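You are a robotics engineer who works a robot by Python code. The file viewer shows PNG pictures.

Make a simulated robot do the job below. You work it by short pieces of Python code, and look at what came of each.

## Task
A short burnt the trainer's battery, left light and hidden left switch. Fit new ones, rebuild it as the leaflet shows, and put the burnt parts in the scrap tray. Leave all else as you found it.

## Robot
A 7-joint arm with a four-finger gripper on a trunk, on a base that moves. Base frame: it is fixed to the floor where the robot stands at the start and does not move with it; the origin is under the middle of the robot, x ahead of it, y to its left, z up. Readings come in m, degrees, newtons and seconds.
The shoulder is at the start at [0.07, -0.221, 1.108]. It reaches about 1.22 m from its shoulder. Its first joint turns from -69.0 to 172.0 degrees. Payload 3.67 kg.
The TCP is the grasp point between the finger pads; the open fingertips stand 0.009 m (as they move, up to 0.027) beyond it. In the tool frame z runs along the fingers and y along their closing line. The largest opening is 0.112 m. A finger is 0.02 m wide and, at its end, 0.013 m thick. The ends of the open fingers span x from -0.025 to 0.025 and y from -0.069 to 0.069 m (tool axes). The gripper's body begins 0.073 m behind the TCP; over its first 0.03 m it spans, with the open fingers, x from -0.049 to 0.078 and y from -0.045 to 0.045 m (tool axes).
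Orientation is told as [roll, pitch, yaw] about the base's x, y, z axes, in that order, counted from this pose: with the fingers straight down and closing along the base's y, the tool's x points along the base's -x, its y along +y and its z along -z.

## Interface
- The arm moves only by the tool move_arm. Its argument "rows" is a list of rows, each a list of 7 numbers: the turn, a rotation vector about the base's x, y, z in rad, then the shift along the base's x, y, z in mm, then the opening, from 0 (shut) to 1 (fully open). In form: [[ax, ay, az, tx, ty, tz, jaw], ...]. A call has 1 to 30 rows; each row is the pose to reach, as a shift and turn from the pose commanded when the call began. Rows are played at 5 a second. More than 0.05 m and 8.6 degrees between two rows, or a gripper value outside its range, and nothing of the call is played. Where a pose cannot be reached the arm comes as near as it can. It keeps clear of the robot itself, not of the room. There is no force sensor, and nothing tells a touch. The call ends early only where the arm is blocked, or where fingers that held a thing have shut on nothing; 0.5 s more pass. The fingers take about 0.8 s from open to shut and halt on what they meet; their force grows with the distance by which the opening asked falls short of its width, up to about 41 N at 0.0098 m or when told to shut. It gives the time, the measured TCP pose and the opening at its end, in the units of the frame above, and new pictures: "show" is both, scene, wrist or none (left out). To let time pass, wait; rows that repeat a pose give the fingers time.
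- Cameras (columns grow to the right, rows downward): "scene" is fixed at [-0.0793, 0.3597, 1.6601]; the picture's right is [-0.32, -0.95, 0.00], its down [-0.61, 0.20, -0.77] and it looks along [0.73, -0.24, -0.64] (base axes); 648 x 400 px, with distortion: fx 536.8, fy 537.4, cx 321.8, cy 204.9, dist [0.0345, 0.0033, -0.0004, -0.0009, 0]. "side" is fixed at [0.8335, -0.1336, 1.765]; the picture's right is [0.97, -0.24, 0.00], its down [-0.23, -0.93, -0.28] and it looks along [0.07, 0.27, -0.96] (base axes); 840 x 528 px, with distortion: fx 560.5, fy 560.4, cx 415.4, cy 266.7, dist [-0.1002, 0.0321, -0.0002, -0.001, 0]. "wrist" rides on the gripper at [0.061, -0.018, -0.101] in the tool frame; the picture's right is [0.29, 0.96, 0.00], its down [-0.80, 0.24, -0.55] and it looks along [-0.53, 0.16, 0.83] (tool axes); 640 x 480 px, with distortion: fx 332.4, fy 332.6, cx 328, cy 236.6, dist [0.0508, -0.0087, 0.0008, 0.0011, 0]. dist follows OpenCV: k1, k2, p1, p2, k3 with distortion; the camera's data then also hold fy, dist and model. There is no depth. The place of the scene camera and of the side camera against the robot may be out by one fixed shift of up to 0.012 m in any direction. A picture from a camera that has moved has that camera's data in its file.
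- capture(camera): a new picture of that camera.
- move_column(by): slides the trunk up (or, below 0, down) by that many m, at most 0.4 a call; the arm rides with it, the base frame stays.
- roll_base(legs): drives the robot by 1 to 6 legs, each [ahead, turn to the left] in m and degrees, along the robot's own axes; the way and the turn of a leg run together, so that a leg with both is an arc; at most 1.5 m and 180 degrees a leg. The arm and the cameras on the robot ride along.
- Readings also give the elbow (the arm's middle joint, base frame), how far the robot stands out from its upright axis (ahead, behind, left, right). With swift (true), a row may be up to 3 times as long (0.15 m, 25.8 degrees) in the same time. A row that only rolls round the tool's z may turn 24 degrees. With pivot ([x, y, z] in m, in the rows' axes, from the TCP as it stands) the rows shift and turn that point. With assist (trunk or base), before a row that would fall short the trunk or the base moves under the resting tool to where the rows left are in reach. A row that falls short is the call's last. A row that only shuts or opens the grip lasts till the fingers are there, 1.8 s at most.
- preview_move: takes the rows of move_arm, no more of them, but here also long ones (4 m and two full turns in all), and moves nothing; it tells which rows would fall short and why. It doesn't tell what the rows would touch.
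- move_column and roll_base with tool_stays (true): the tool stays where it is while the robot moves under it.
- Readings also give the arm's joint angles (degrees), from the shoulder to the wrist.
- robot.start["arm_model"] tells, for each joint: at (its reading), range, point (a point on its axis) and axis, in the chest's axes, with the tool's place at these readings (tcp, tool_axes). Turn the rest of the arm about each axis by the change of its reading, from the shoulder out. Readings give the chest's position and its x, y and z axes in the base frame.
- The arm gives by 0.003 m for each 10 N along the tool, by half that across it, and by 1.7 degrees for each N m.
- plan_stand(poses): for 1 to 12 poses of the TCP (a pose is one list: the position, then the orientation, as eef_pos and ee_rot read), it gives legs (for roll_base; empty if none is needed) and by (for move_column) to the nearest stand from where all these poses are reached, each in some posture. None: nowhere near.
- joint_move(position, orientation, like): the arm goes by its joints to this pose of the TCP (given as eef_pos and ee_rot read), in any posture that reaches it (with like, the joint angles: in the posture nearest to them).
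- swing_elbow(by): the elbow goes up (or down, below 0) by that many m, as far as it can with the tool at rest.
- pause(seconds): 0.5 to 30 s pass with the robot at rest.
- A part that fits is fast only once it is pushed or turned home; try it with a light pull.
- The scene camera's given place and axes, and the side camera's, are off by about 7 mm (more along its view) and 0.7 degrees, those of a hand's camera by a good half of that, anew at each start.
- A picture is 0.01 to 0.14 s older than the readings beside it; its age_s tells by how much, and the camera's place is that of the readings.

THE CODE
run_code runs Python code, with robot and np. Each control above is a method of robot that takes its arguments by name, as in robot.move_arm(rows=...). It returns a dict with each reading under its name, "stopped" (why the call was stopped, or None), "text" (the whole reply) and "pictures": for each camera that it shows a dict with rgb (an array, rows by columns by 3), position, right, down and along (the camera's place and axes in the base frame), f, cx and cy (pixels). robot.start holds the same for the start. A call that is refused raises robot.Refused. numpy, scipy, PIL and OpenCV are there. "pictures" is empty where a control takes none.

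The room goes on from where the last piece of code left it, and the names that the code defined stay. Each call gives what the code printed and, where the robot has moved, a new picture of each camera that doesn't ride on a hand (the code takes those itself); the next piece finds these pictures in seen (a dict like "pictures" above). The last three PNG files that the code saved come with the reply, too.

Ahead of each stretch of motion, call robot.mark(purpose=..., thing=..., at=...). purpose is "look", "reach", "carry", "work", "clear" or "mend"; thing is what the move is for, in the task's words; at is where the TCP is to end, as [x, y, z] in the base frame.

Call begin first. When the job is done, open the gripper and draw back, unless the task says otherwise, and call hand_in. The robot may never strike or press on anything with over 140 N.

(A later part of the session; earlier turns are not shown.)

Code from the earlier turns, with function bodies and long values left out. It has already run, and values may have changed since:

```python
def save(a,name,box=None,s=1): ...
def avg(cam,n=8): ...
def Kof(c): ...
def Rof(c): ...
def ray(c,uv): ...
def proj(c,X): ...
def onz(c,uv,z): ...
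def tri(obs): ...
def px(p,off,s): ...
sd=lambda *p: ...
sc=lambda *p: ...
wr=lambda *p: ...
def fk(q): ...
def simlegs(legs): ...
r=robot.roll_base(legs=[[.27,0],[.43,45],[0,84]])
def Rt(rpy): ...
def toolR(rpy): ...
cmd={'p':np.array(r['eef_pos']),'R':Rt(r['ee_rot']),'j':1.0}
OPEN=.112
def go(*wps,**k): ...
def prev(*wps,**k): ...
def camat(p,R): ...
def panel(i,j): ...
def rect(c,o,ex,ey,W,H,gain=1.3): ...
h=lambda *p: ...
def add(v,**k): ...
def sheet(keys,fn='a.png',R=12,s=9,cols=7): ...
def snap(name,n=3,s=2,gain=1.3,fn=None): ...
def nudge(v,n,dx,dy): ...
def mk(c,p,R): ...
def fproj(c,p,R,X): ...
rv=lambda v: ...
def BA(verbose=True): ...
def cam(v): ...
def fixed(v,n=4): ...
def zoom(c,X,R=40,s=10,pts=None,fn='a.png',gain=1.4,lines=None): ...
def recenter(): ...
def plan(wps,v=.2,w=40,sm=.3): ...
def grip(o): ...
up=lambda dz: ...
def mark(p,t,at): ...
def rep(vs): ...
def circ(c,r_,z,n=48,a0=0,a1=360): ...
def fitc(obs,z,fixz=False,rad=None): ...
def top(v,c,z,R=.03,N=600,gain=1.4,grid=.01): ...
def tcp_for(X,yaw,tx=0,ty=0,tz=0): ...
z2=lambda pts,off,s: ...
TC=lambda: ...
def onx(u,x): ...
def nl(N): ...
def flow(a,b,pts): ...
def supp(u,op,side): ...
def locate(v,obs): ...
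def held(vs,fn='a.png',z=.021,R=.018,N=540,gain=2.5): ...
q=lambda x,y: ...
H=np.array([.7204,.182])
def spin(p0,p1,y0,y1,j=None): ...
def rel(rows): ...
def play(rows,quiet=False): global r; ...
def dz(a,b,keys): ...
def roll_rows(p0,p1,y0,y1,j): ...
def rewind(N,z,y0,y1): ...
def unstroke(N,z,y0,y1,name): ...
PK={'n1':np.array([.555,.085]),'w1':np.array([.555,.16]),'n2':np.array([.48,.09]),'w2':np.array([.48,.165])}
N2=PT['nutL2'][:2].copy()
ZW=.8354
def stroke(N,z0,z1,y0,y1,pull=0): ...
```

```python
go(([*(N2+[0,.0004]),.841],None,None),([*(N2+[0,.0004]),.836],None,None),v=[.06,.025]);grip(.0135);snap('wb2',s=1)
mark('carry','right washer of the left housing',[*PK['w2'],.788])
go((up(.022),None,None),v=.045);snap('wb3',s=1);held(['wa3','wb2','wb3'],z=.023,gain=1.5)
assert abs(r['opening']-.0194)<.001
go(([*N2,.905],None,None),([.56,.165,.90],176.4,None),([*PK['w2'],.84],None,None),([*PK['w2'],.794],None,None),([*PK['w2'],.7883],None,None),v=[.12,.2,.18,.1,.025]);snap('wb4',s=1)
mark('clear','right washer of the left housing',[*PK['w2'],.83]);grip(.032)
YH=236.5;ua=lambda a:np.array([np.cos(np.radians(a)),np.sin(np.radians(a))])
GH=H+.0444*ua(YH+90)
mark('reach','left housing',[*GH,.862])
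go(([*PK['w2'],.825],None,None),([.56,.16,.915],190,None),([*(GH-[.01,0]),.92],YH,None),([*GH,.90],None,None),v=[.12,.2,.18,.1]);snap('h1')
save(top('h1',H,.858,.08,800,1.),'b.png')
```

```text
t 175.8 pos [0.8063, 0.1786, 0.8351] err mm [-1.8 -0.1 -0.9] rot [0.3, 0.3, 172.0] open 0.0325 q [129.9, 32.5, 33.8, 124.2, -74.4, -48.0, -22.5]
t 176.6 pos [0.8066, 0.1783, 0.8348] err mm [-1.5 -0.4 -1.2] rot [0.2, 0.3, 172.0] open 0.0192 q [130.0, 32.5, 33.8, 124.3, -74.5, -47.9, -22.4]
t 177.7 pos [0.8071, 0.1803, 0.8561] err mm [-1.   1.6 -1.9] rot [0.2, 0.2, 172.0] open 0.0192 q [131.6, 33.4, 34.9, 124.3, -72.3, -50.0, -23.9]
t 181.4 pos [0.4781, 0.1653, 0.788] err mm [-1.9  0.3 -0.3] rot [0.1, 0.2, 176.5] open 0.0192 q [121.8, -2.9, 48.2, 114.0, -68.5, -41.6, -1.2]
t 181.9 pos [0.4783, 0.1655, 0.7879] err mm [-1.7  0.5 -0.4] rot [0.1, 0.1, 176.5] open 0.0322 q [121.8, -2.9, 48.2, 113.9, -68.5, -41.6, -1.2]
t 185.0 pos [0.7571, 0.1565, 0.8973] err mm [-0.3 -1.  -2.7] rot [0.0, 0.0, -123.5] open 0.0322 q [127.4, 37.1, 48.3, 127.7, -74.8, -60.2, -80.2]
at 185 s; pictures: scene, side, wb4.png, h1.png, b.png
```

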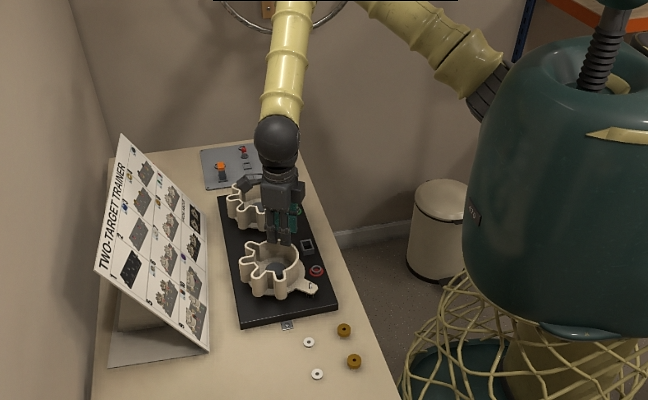

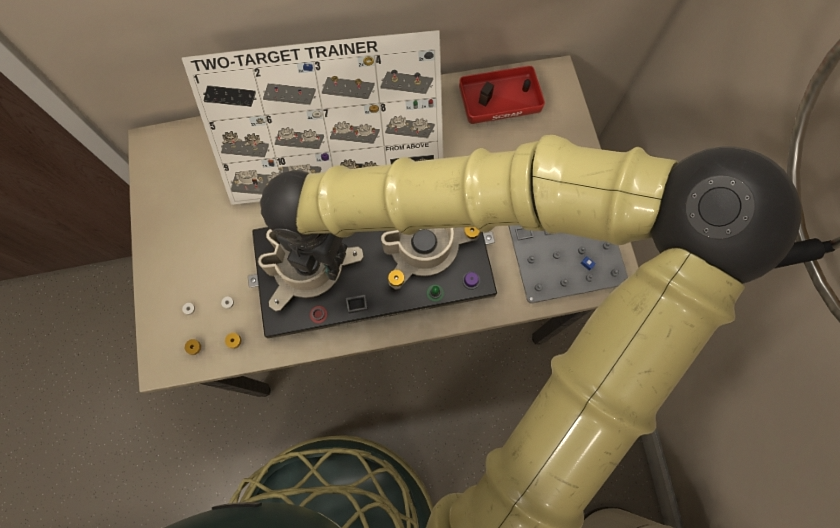

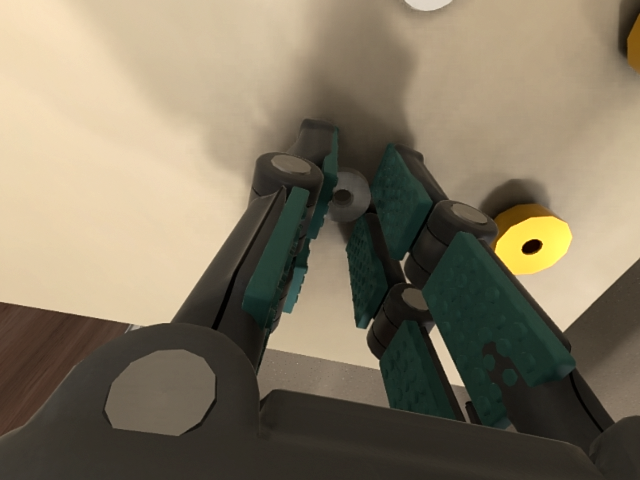

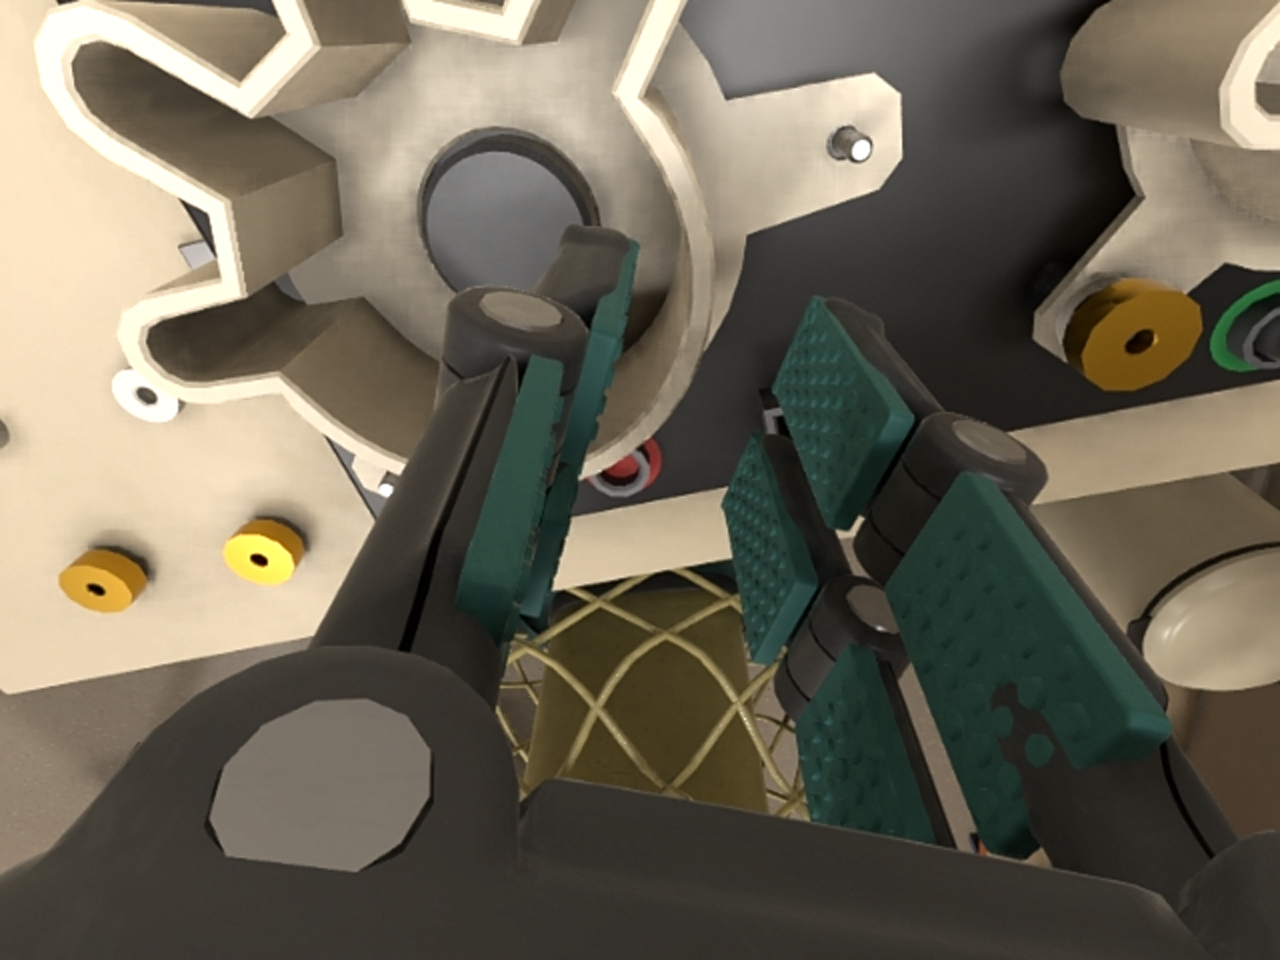

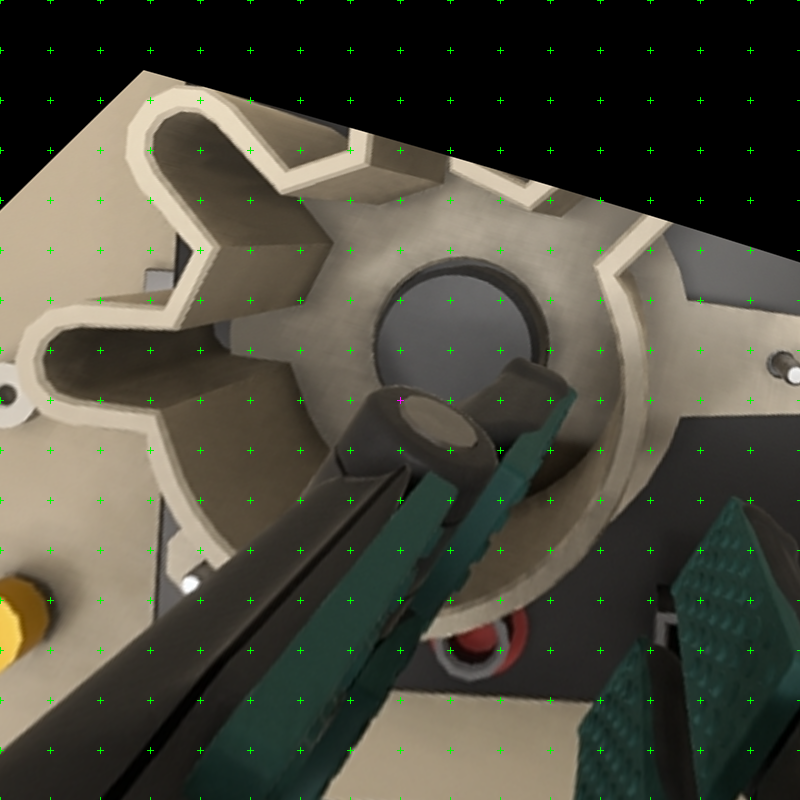

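```python
H=np.array([.7202,.1834]);GH=H+.0444*ua(YH+90);ZH=.860
go(([*GH,ZH],None,.026),v=.06);snap('h2',s=1);grip(0);snap('h3',s=1.5);SH=fixed('S');CH=fixed('C')
PH=np.array([.48,.305])+GH-H
mark('carry','left housing',[*PH,.82])
go((up(.03),None,None),v=.03);snap('h4',s=1.5);rep(['h1','h2','h3','h4'])
```

```text
t 186.5 pos [0.758, 0.1606, 0.8585] err mm [ 0.8  1.7 -1.5] rot [0.1, -0.1, -123.5] open 0.0257 q [124.3, 35.9, 46.5, 127.0, -78.5, -57.5, -78.5]
t 187.1 pos [0.7579, 0.1608, 0.8583] err mm [ 0.7  1.9 -1.7] rot [0.1, -0.2, -122.9] open 0.0133 q [124.2, 35.9, 46.6, 127.0, -78.4, -57.6, -79.2]
t 188.8 pos [0.7561, 0.1587, 0.8888] err mm [-1.1 -0.2 -1.2] rot [0.2, -0.1, -123.6] open 0.0133 q [127.0, 36.3, 47.6, 127.2, -74.9, -59.4, -80.1]
h1 read [-0.3 -1.  -2.7] cam [ 0.1 -1.5 -2.3] fit [-0.  -0.5 -1.1] [   0.06    0.01 -123.6 ]
h2 read [ 0.8  1.7 -1.5] cam [-0.1  0.7 -0.2] fit [ 0.2  0.5 -0.4] [  -0.     -0.07 -123.54]
h3 read [ 0.7  1.9 -1.7] cam [-0.6  0.9 -1.4] fit [ 0.   0.6 -0.7] [  -0.03   -0.17 -122.94]
h4 read [-1.1 -0.2 -1.2] cam [-0.7 -0.3 -0.4] fit [-0.4 -0.1 -0.3] [   0.24    0.03 -123.51]
at 189 s; pictures: scene, side, h2.png, h3.png, h4.png
```

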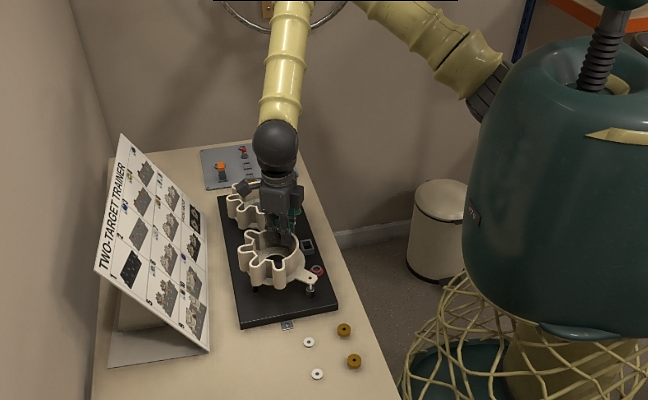

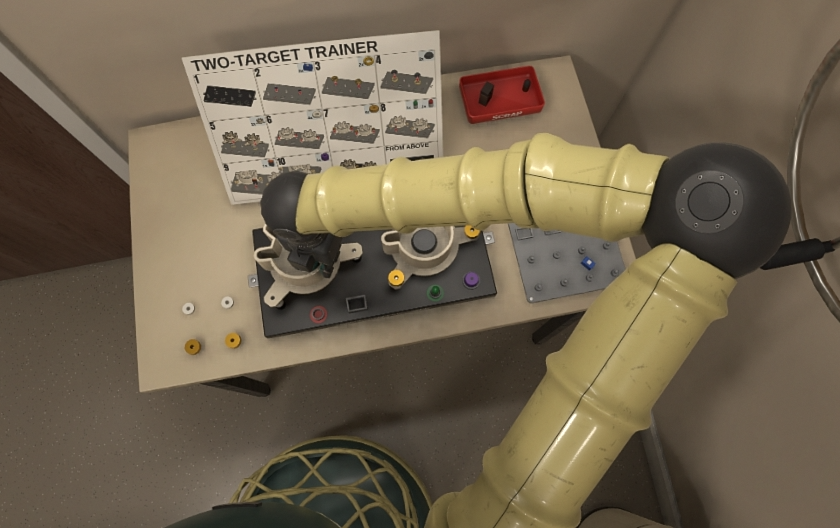

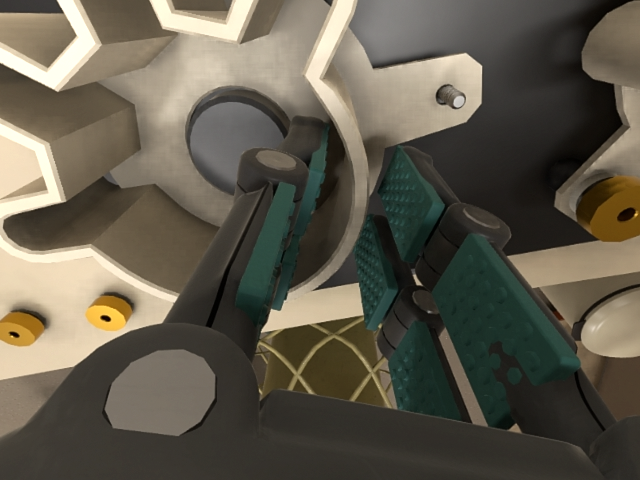

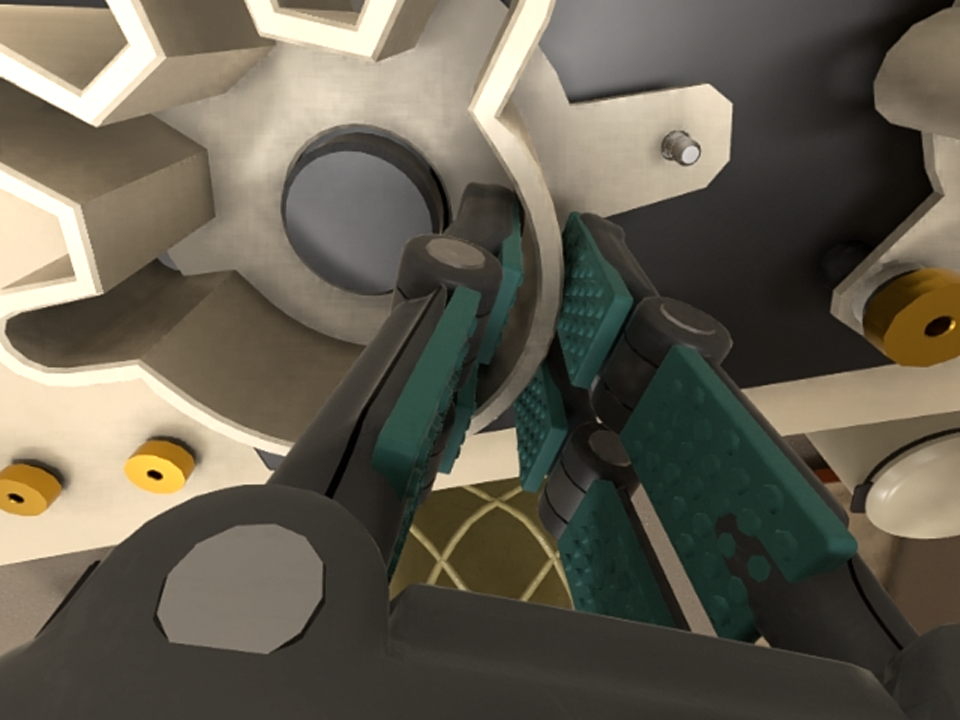

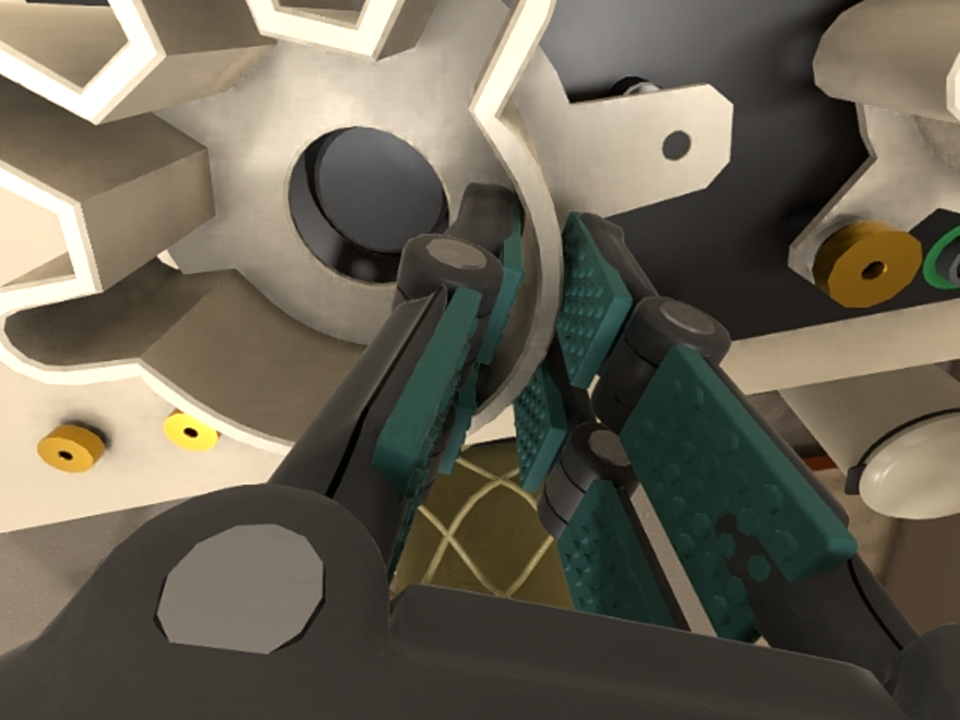

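```python
go(([*GH,.905],None,None),([*(PH+[.02,-.01]),.90],None,None),([*PH,.87],None,None),([*PH,.835],None,None),v=[.08,.16,.12,.08]);snap('h5',s=1.5)
c=fixed('C');zoom(c,[.6,.24,.78],75,8,fn='a.png',gain=1.4);zoom(fixed('S'),[*H,.8],60,8,fn='b.png');
```

```text
t 192.2 pos [0.5154, 0.2809, 0.8338] err mm [-1.6  0.4 -1.2] rot [-0.1, 0.2, -123.6] open 0.0133 q [114.4, 7.3, 56.2, 102.0, -69.1, -57.4, -74.5]
a.png off (188, 253) s 8
b.png off (248, 203) s 8
at 192 s; pictures: scene, side, h5.png, a.png, b.png
```

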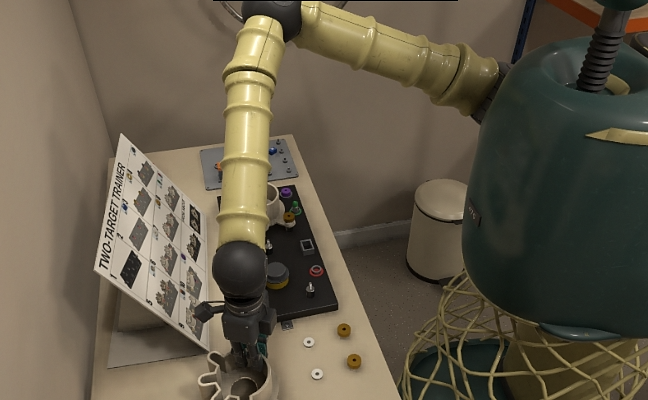

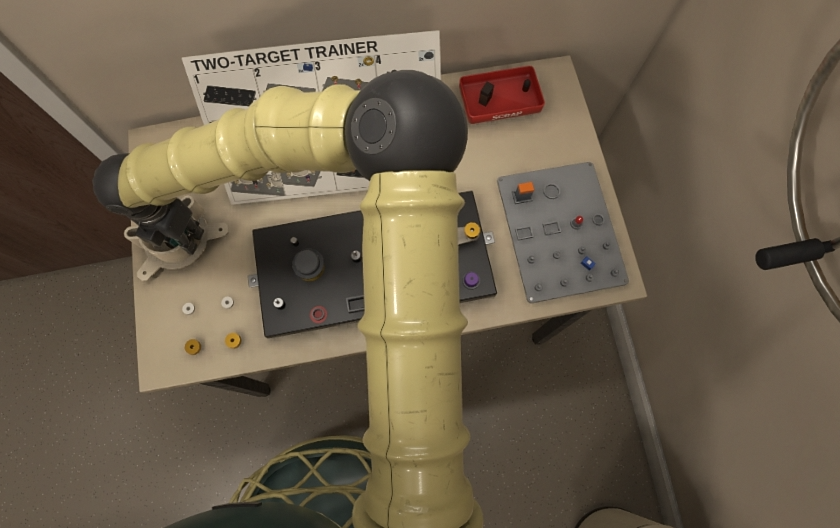

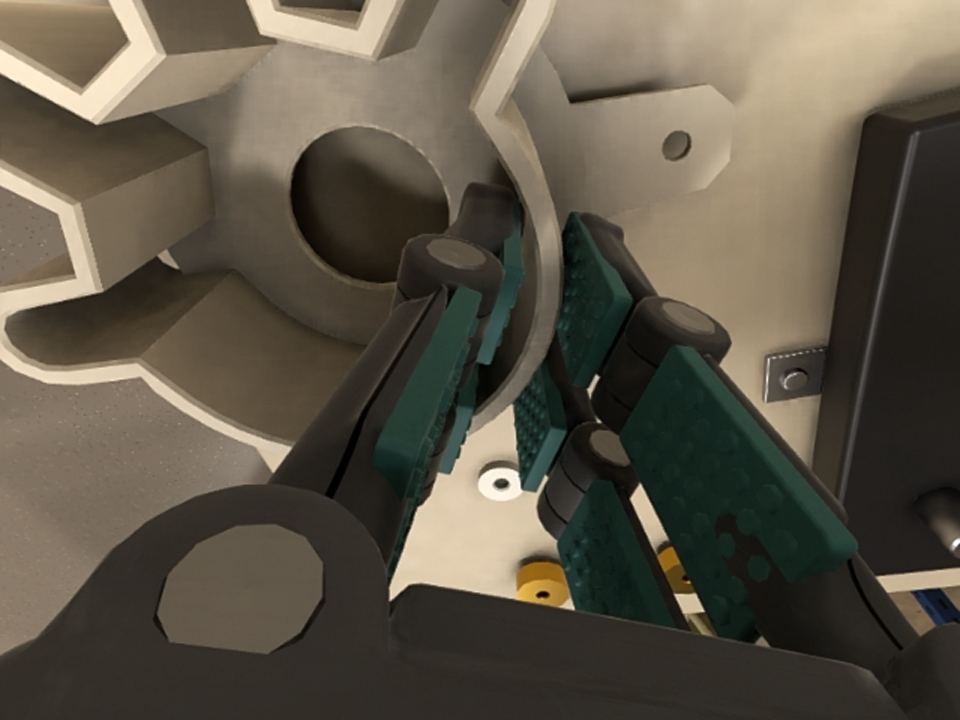

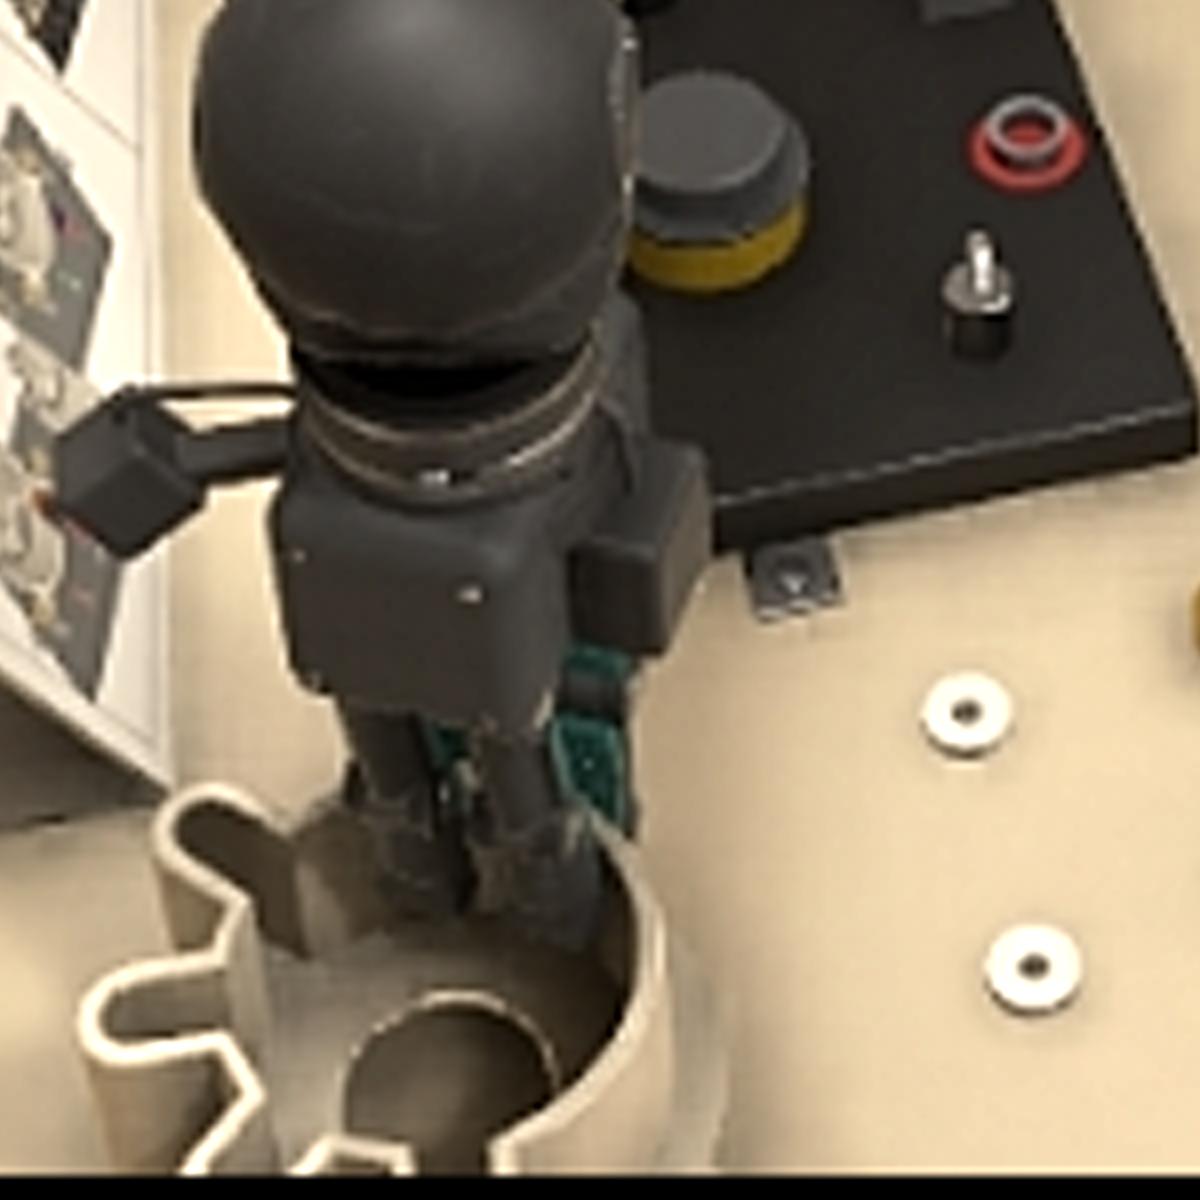

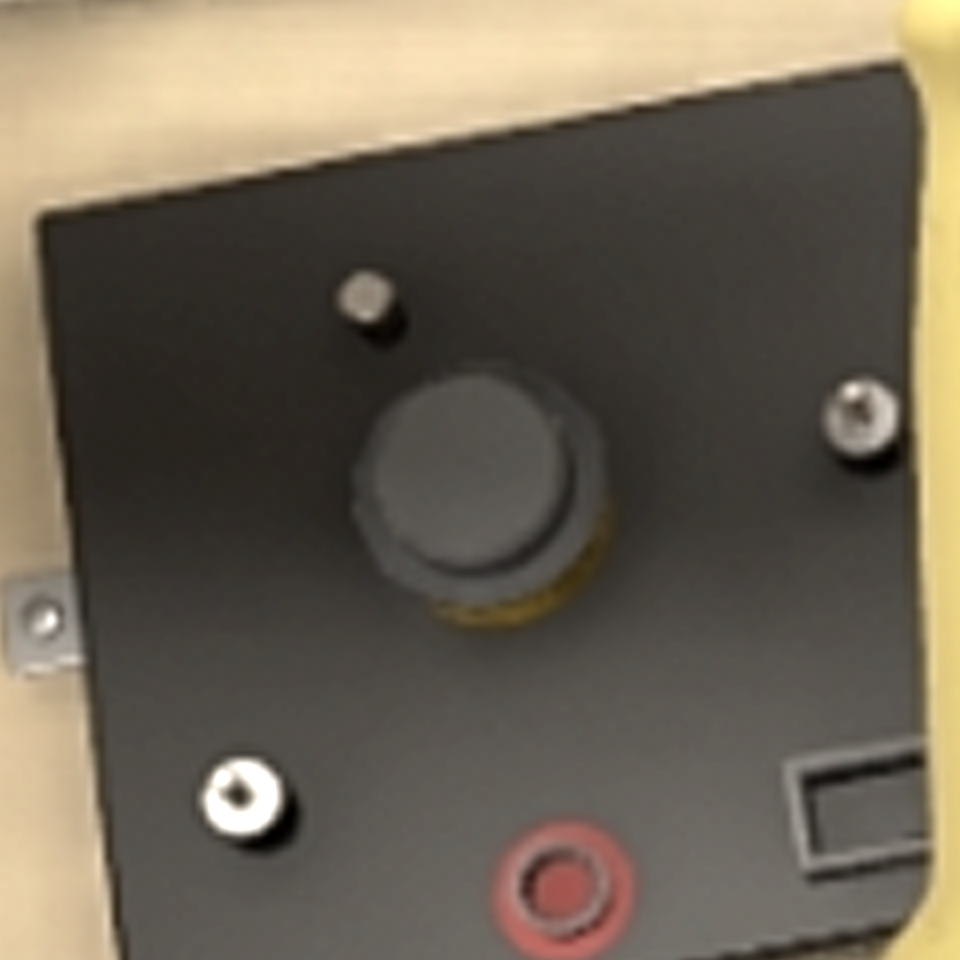

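```python
go(([*PH,.821],None,None),([*PH,.8158],None,None),v=[.05,.02]);snap('h6',s=1);rep(['h6'])
mark('clear','left housing',[*PH,.86]);grip(.027);snap('h7',s=1)
mark('reach','left button',[*H,.833])
go(([*PH,.86],None,None),([.60,.24,.885],248,.056),([*H,.88],266.4,None),v=[.08,.16,.16]);snap('u1')
zoom(cam('u1'),[*H,.81],70,7,lines=[circ(H,.02,.818),circ(H,.0275,.803)],gain=2.,fn='b.png');
zoom(fixed('C'),[*H,.8],30,14,lines=[circ(H,.02,.818),circ(H,.0275,.803),circ(H,.026,.781)],gain=2.);
```

```text
t 193.7 pos [0.5149, 0.2794, 0.8154] err mm [-2.1 -1.1 -0.4] rot [-0.2, 0.0, -123.6] open 0.0133 q [112.8, 7.1, 55.7, 101.8, -70.6, -56.6, -73.8]
h6 read [-2.1 -1.1 -0.4] cam [-2.5 -0.7 -0.4] fit [-1.  -0.4 -0.2] [  -0.25   -0.05 -123.56]
t 194.2 pos [0.5149, 0.2795, 0.8153] err mm [-2.1 -1.  -0.5] rot [-0.2, -0.1, -123.6] open 0.0278 q [112.7, 7.1, 55.7, 101.7, -70.6, -56.6, -73.9]
t 197.0 pos [0.7202, 0.1836, 0.8791] err mm [ 0.   0.2 -0.9] rot [-0.2, 0.4, -93.6] open 0.0554 q [121.6, 33.3, 52.7, 123.7, -76.7, -60.9, -107.3]
b.png off (269, 87) s 7
a.png off (245, 243) s 14
at 197 s; pictures: scene, side, u1.png, b.png, a.png
```

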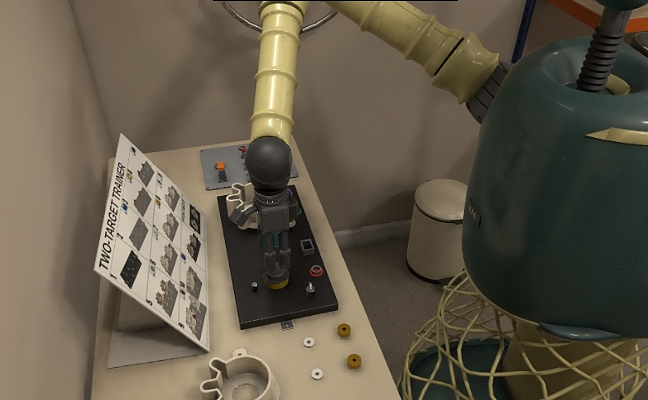

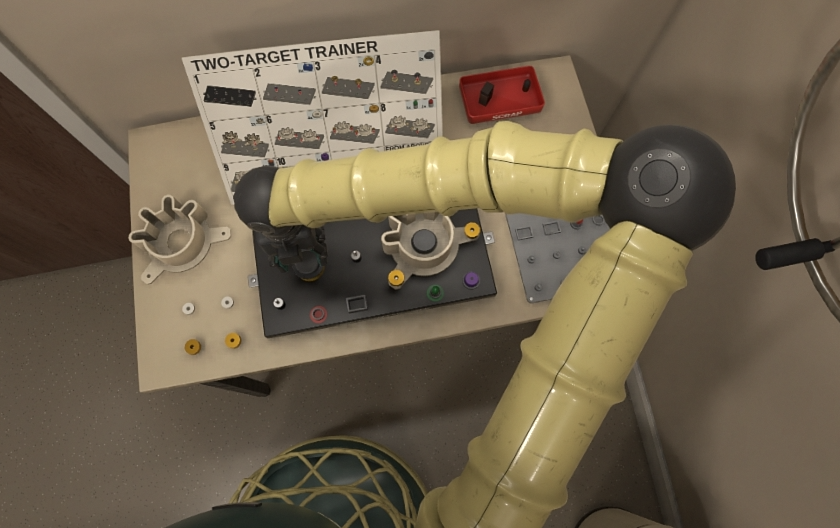

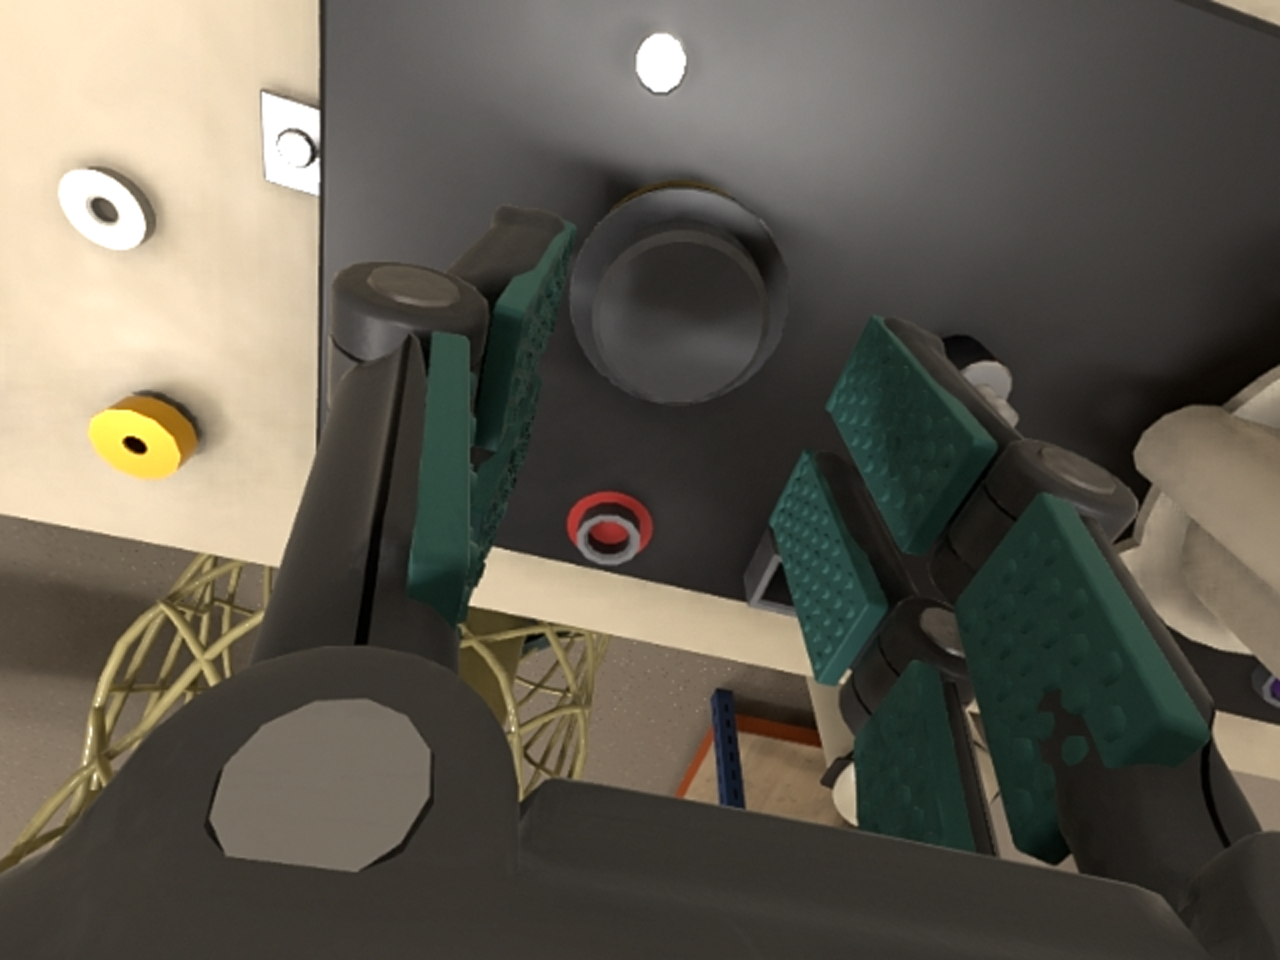

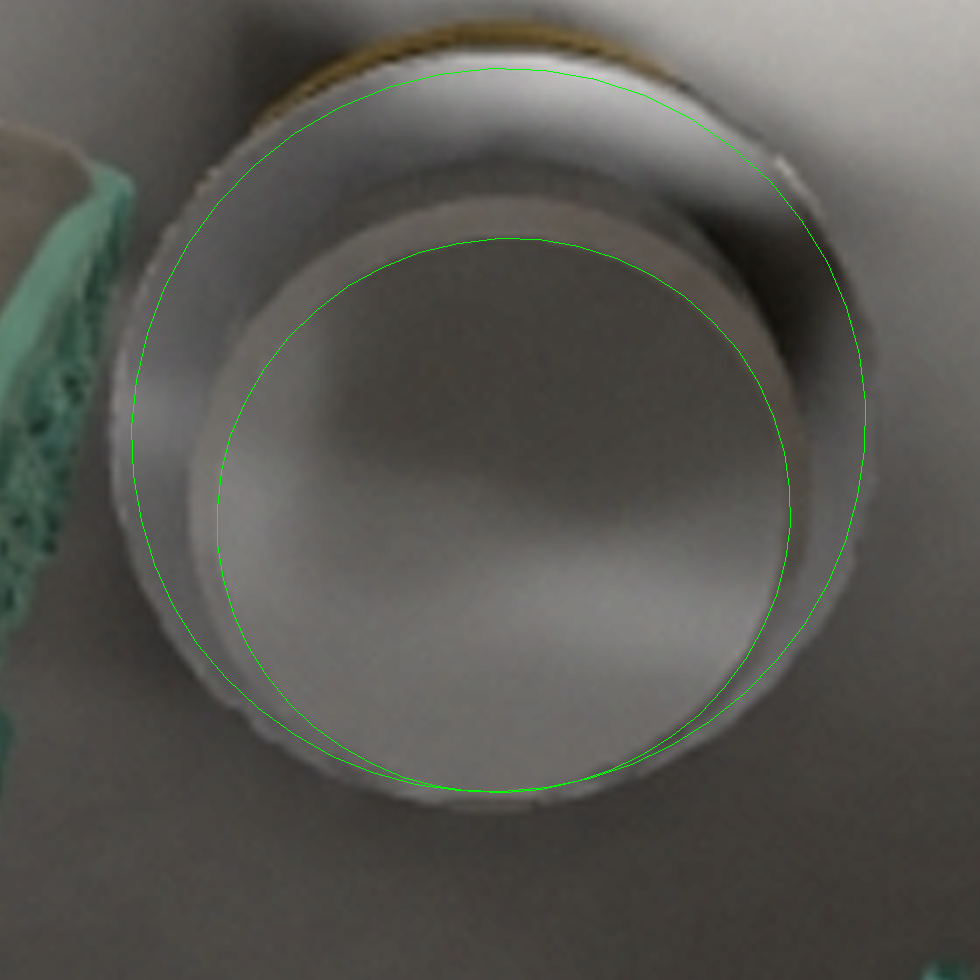

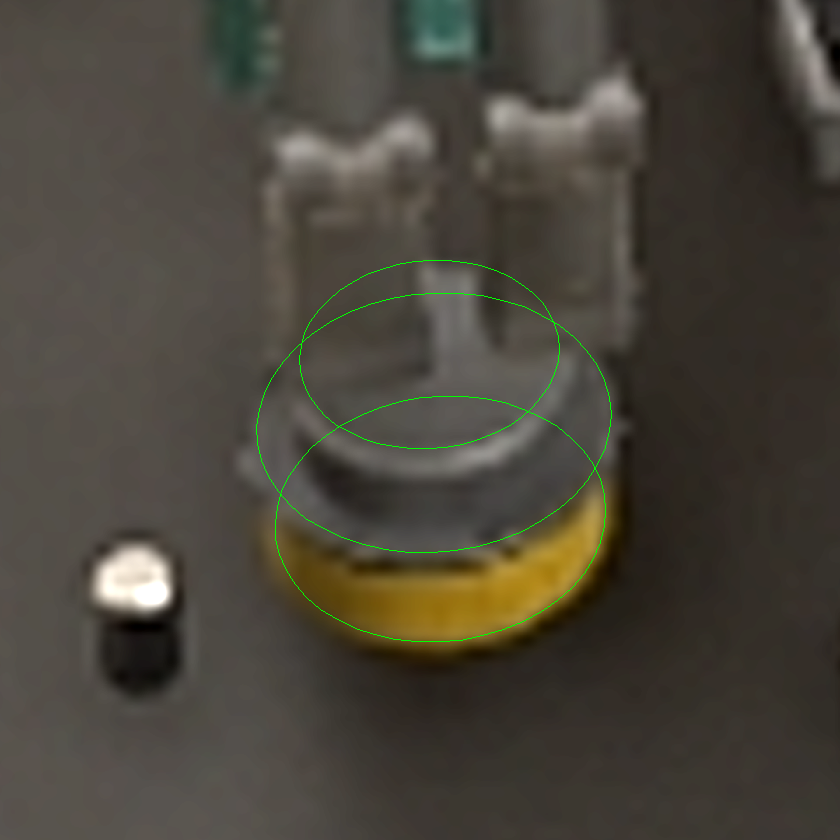

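```python
ZU=.8325
go(([*H,.84],None,None),([*H,ZU],None,None),v=[.08,.03]);grip(.036);snap('u2',s=1)
PK['u']=np.array([.80,.236]);mark('carry','left button',[*PK['u'],.815])
go((up(.03),None,None),v=.045);snap('u3',s=1.5);rep(['u1','u2','u3'])
zoom(fixed('C'),[*H,.81],35,12,gain=2.);
```

```text
t 198.5 pos [0.7208, 0.1842, 0.8311] err mm [ 0.6  0.8 -1.4] rot [-0.2, 0.2, -93.8] open 0.0554 q [118.1, 32.0, 50.4, 123.3, -81.3, -57.9, -105.0]
t 199.3 pos [0.7213, 0.1834, 0.8318] err mm [ 1.1  0.  -0.7] rot [-0.3, 0.2, -93.8] open 0.0425 q [118.2, 32.1, 50.4, 123.3, -81.2, -57.9, -105.1]
t 200.8 pos [0.7186, 0.1838, 0.8632] err mm [-1.6  0.4  0.7] rot [-0.3, 0.2, -93.8] open 0.0425 q [120.2, 32.7, 52.0, 123.6, -78.4, -59.9, -106.2]
u1 read [ 0.   0.2 -0.9] cam [-0.2 -1.2 -0.8] fit [-0.  -0.2 -0.4] [ -0.31   0.29 -93.67]
u2 read [ 1.1  0.  -0.7] cam [ 1.1 -0.9 -0.4] fit [ 0.5 -0.2 -0.2] [ -0.21   0.19 -93.73]
u3 read [-1.6  0.4  0.7] cam [-1.8 -0.7  0.6] fit [-0.8 -0.1  0.3] [ -0.24   0.18 -93.77]
a.png off (240, 235) s 12
at 201 s; pictures: scene, side, u2.png, u3.png, a.png
```

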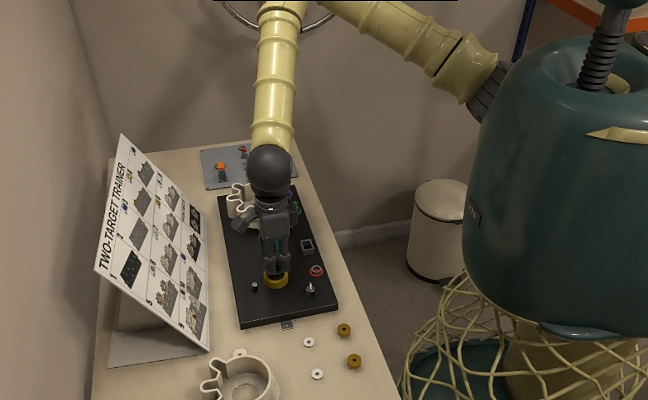

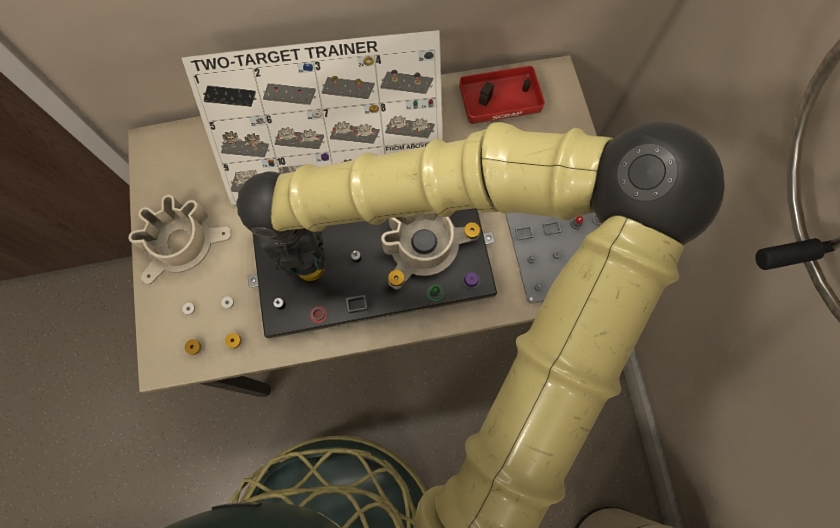

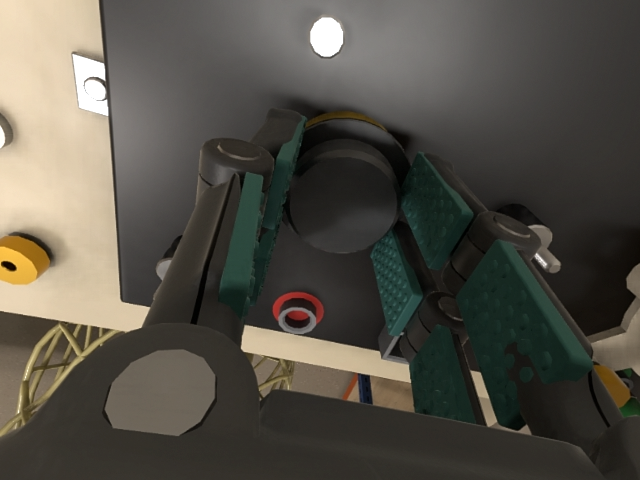

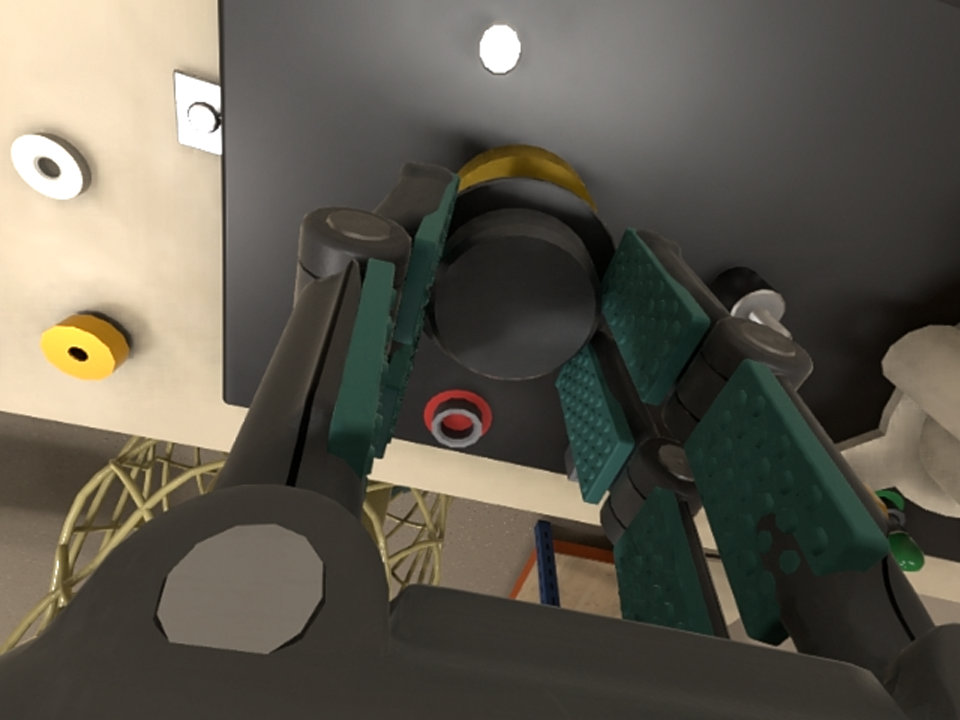

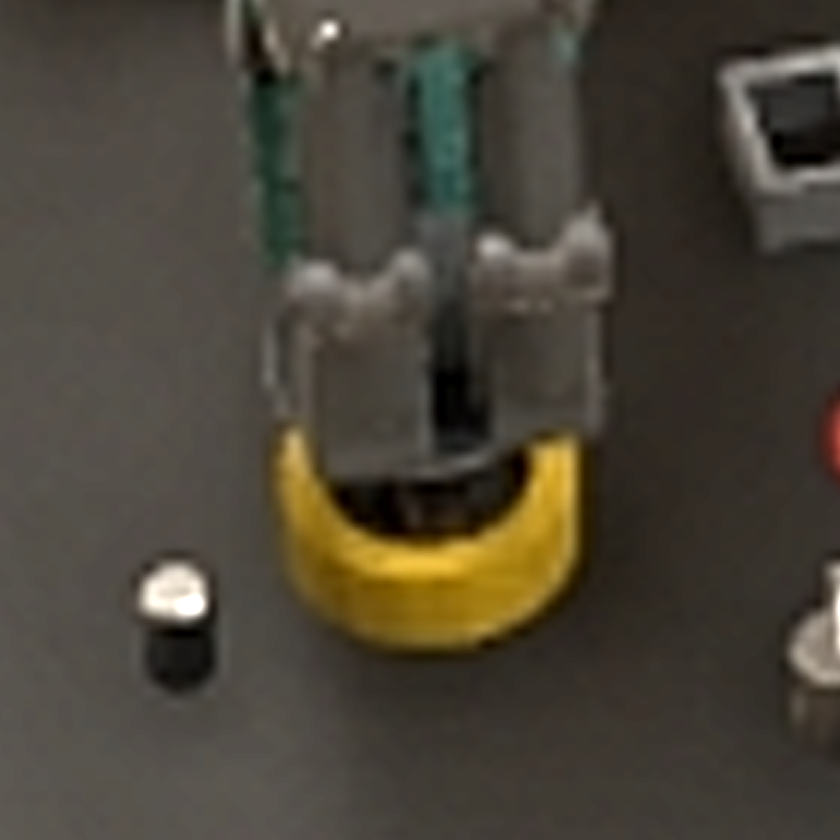

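```python
go(([.755,.222,.865],None,None),([*PK['u'],.858],None,None),([*PK['u'],.823],None,None),([*PK['u'],.8135],None,None),v=[.12,.12,.08,.025]);snap('u4',s=2,gain=1.8);rep(['u4'])
```

```text
t 202.8 pos [0.7982, 0.2368, 0.816] err mm [-1.8  0.8  2.5] rot [-0.3, 0.2, -93.8] open 0.0425 q [116.4, 37.5, 48.2, 116.4, -80.7, -59.1, -117.0]
u4 read [-1.8  0.8  2.5] cam [-2.9 -1.6  3.6] fit [-1.  -0.2  1.4] [ -0.32   0.28 -93.66]
at 203 s; pictures: scene, side, u4.png
```

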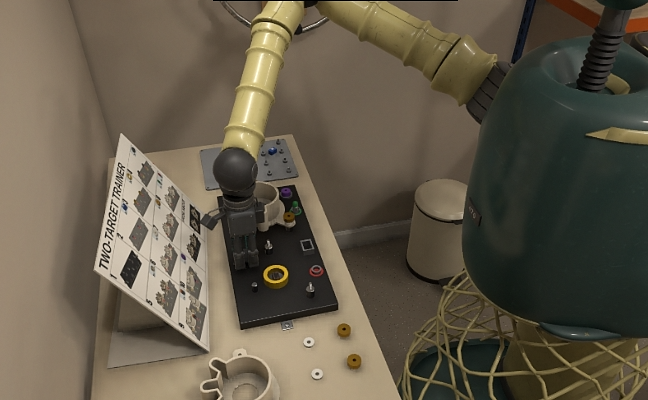

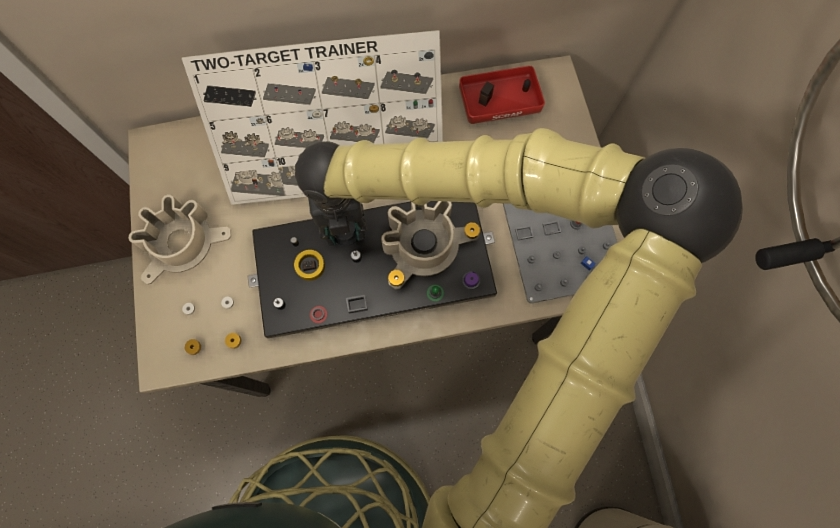

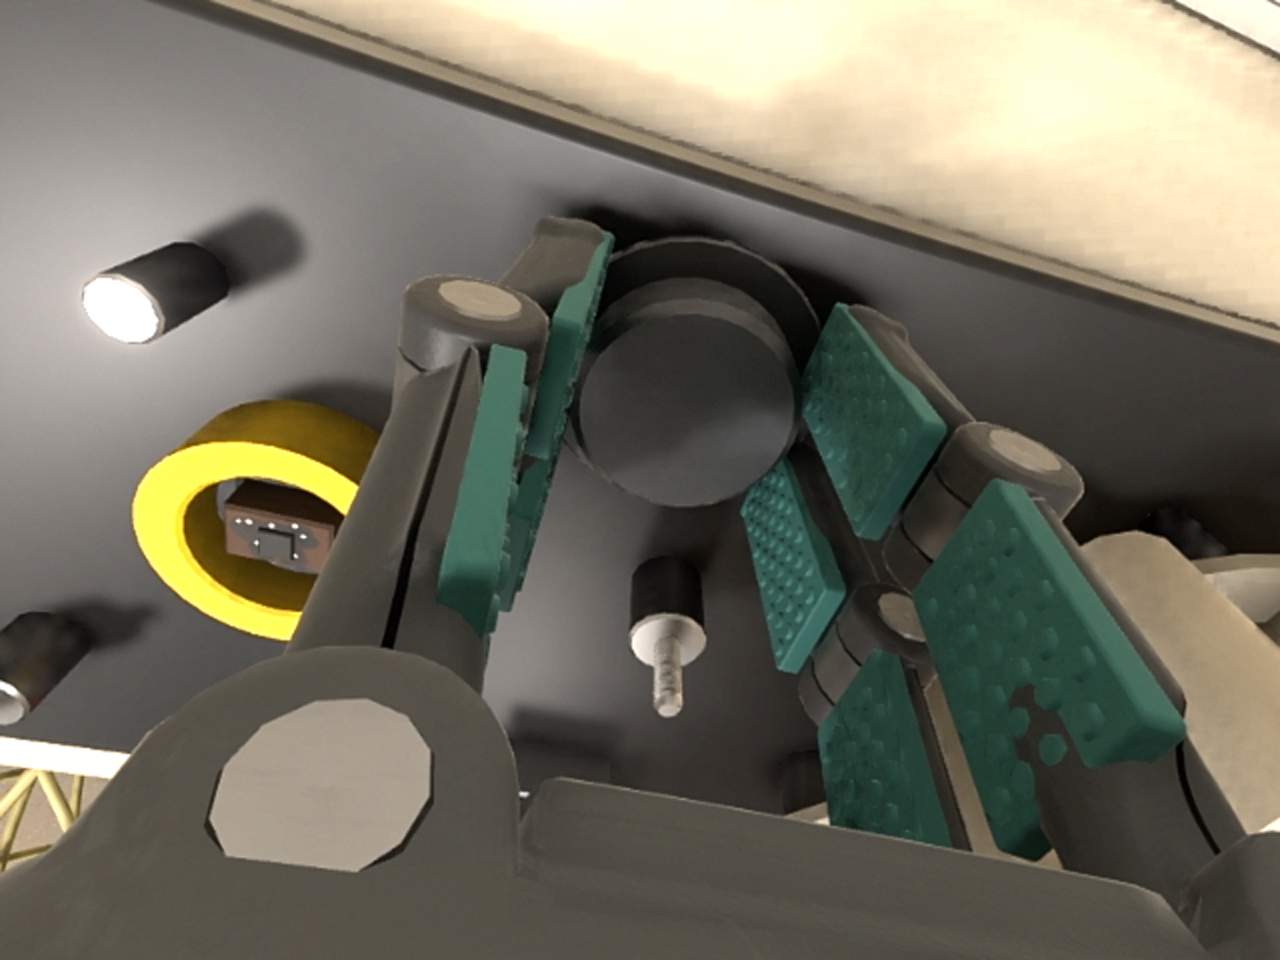

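```python
mark('clear','left button',[*PK['u'],.85]);play([(np.array([*PK['u'],.8168]),cmd['R'],.055/OPEN)])
mark('reach','left yellow ring',[*H,.8115])
go(([*PK['u'],.845],None,None),([.77,.222,.858],None,.07),([*H,.852],None,None),v=[.08,.12,.12]);snap('g1',gain=1.6)
zoom(cam('g1'),[*H,.795],70,7,lines=[circ(H,.02,.7995),circ(H,.027,.7995),circ(H,.027,.781)],gain=2.,fn='b.png');
```

```text
t 203.6 pos [0.7981, 0.2369, 0.8166] err mm [-1.9  0.9 -0.2] rot [-0.1, 0.1, -93.8] open 0.0547 q [116.6, 37.4, 48.2, 116.3, -80.5, -59.3, -117.0]
t 205.5 pos [0.7202, 0.1837, 0.8505] err mm [ 0.   0.3 -1.5] rot [-0.1, 0.3, -93.8] open 0.0706 q [119.2, 32.6, 51.5, 123.7, -79.9, -59.4, -105.5]
b.png off (270, 97) s 7
at 206 s; pictures: scene, side, g1.png, b.png
```

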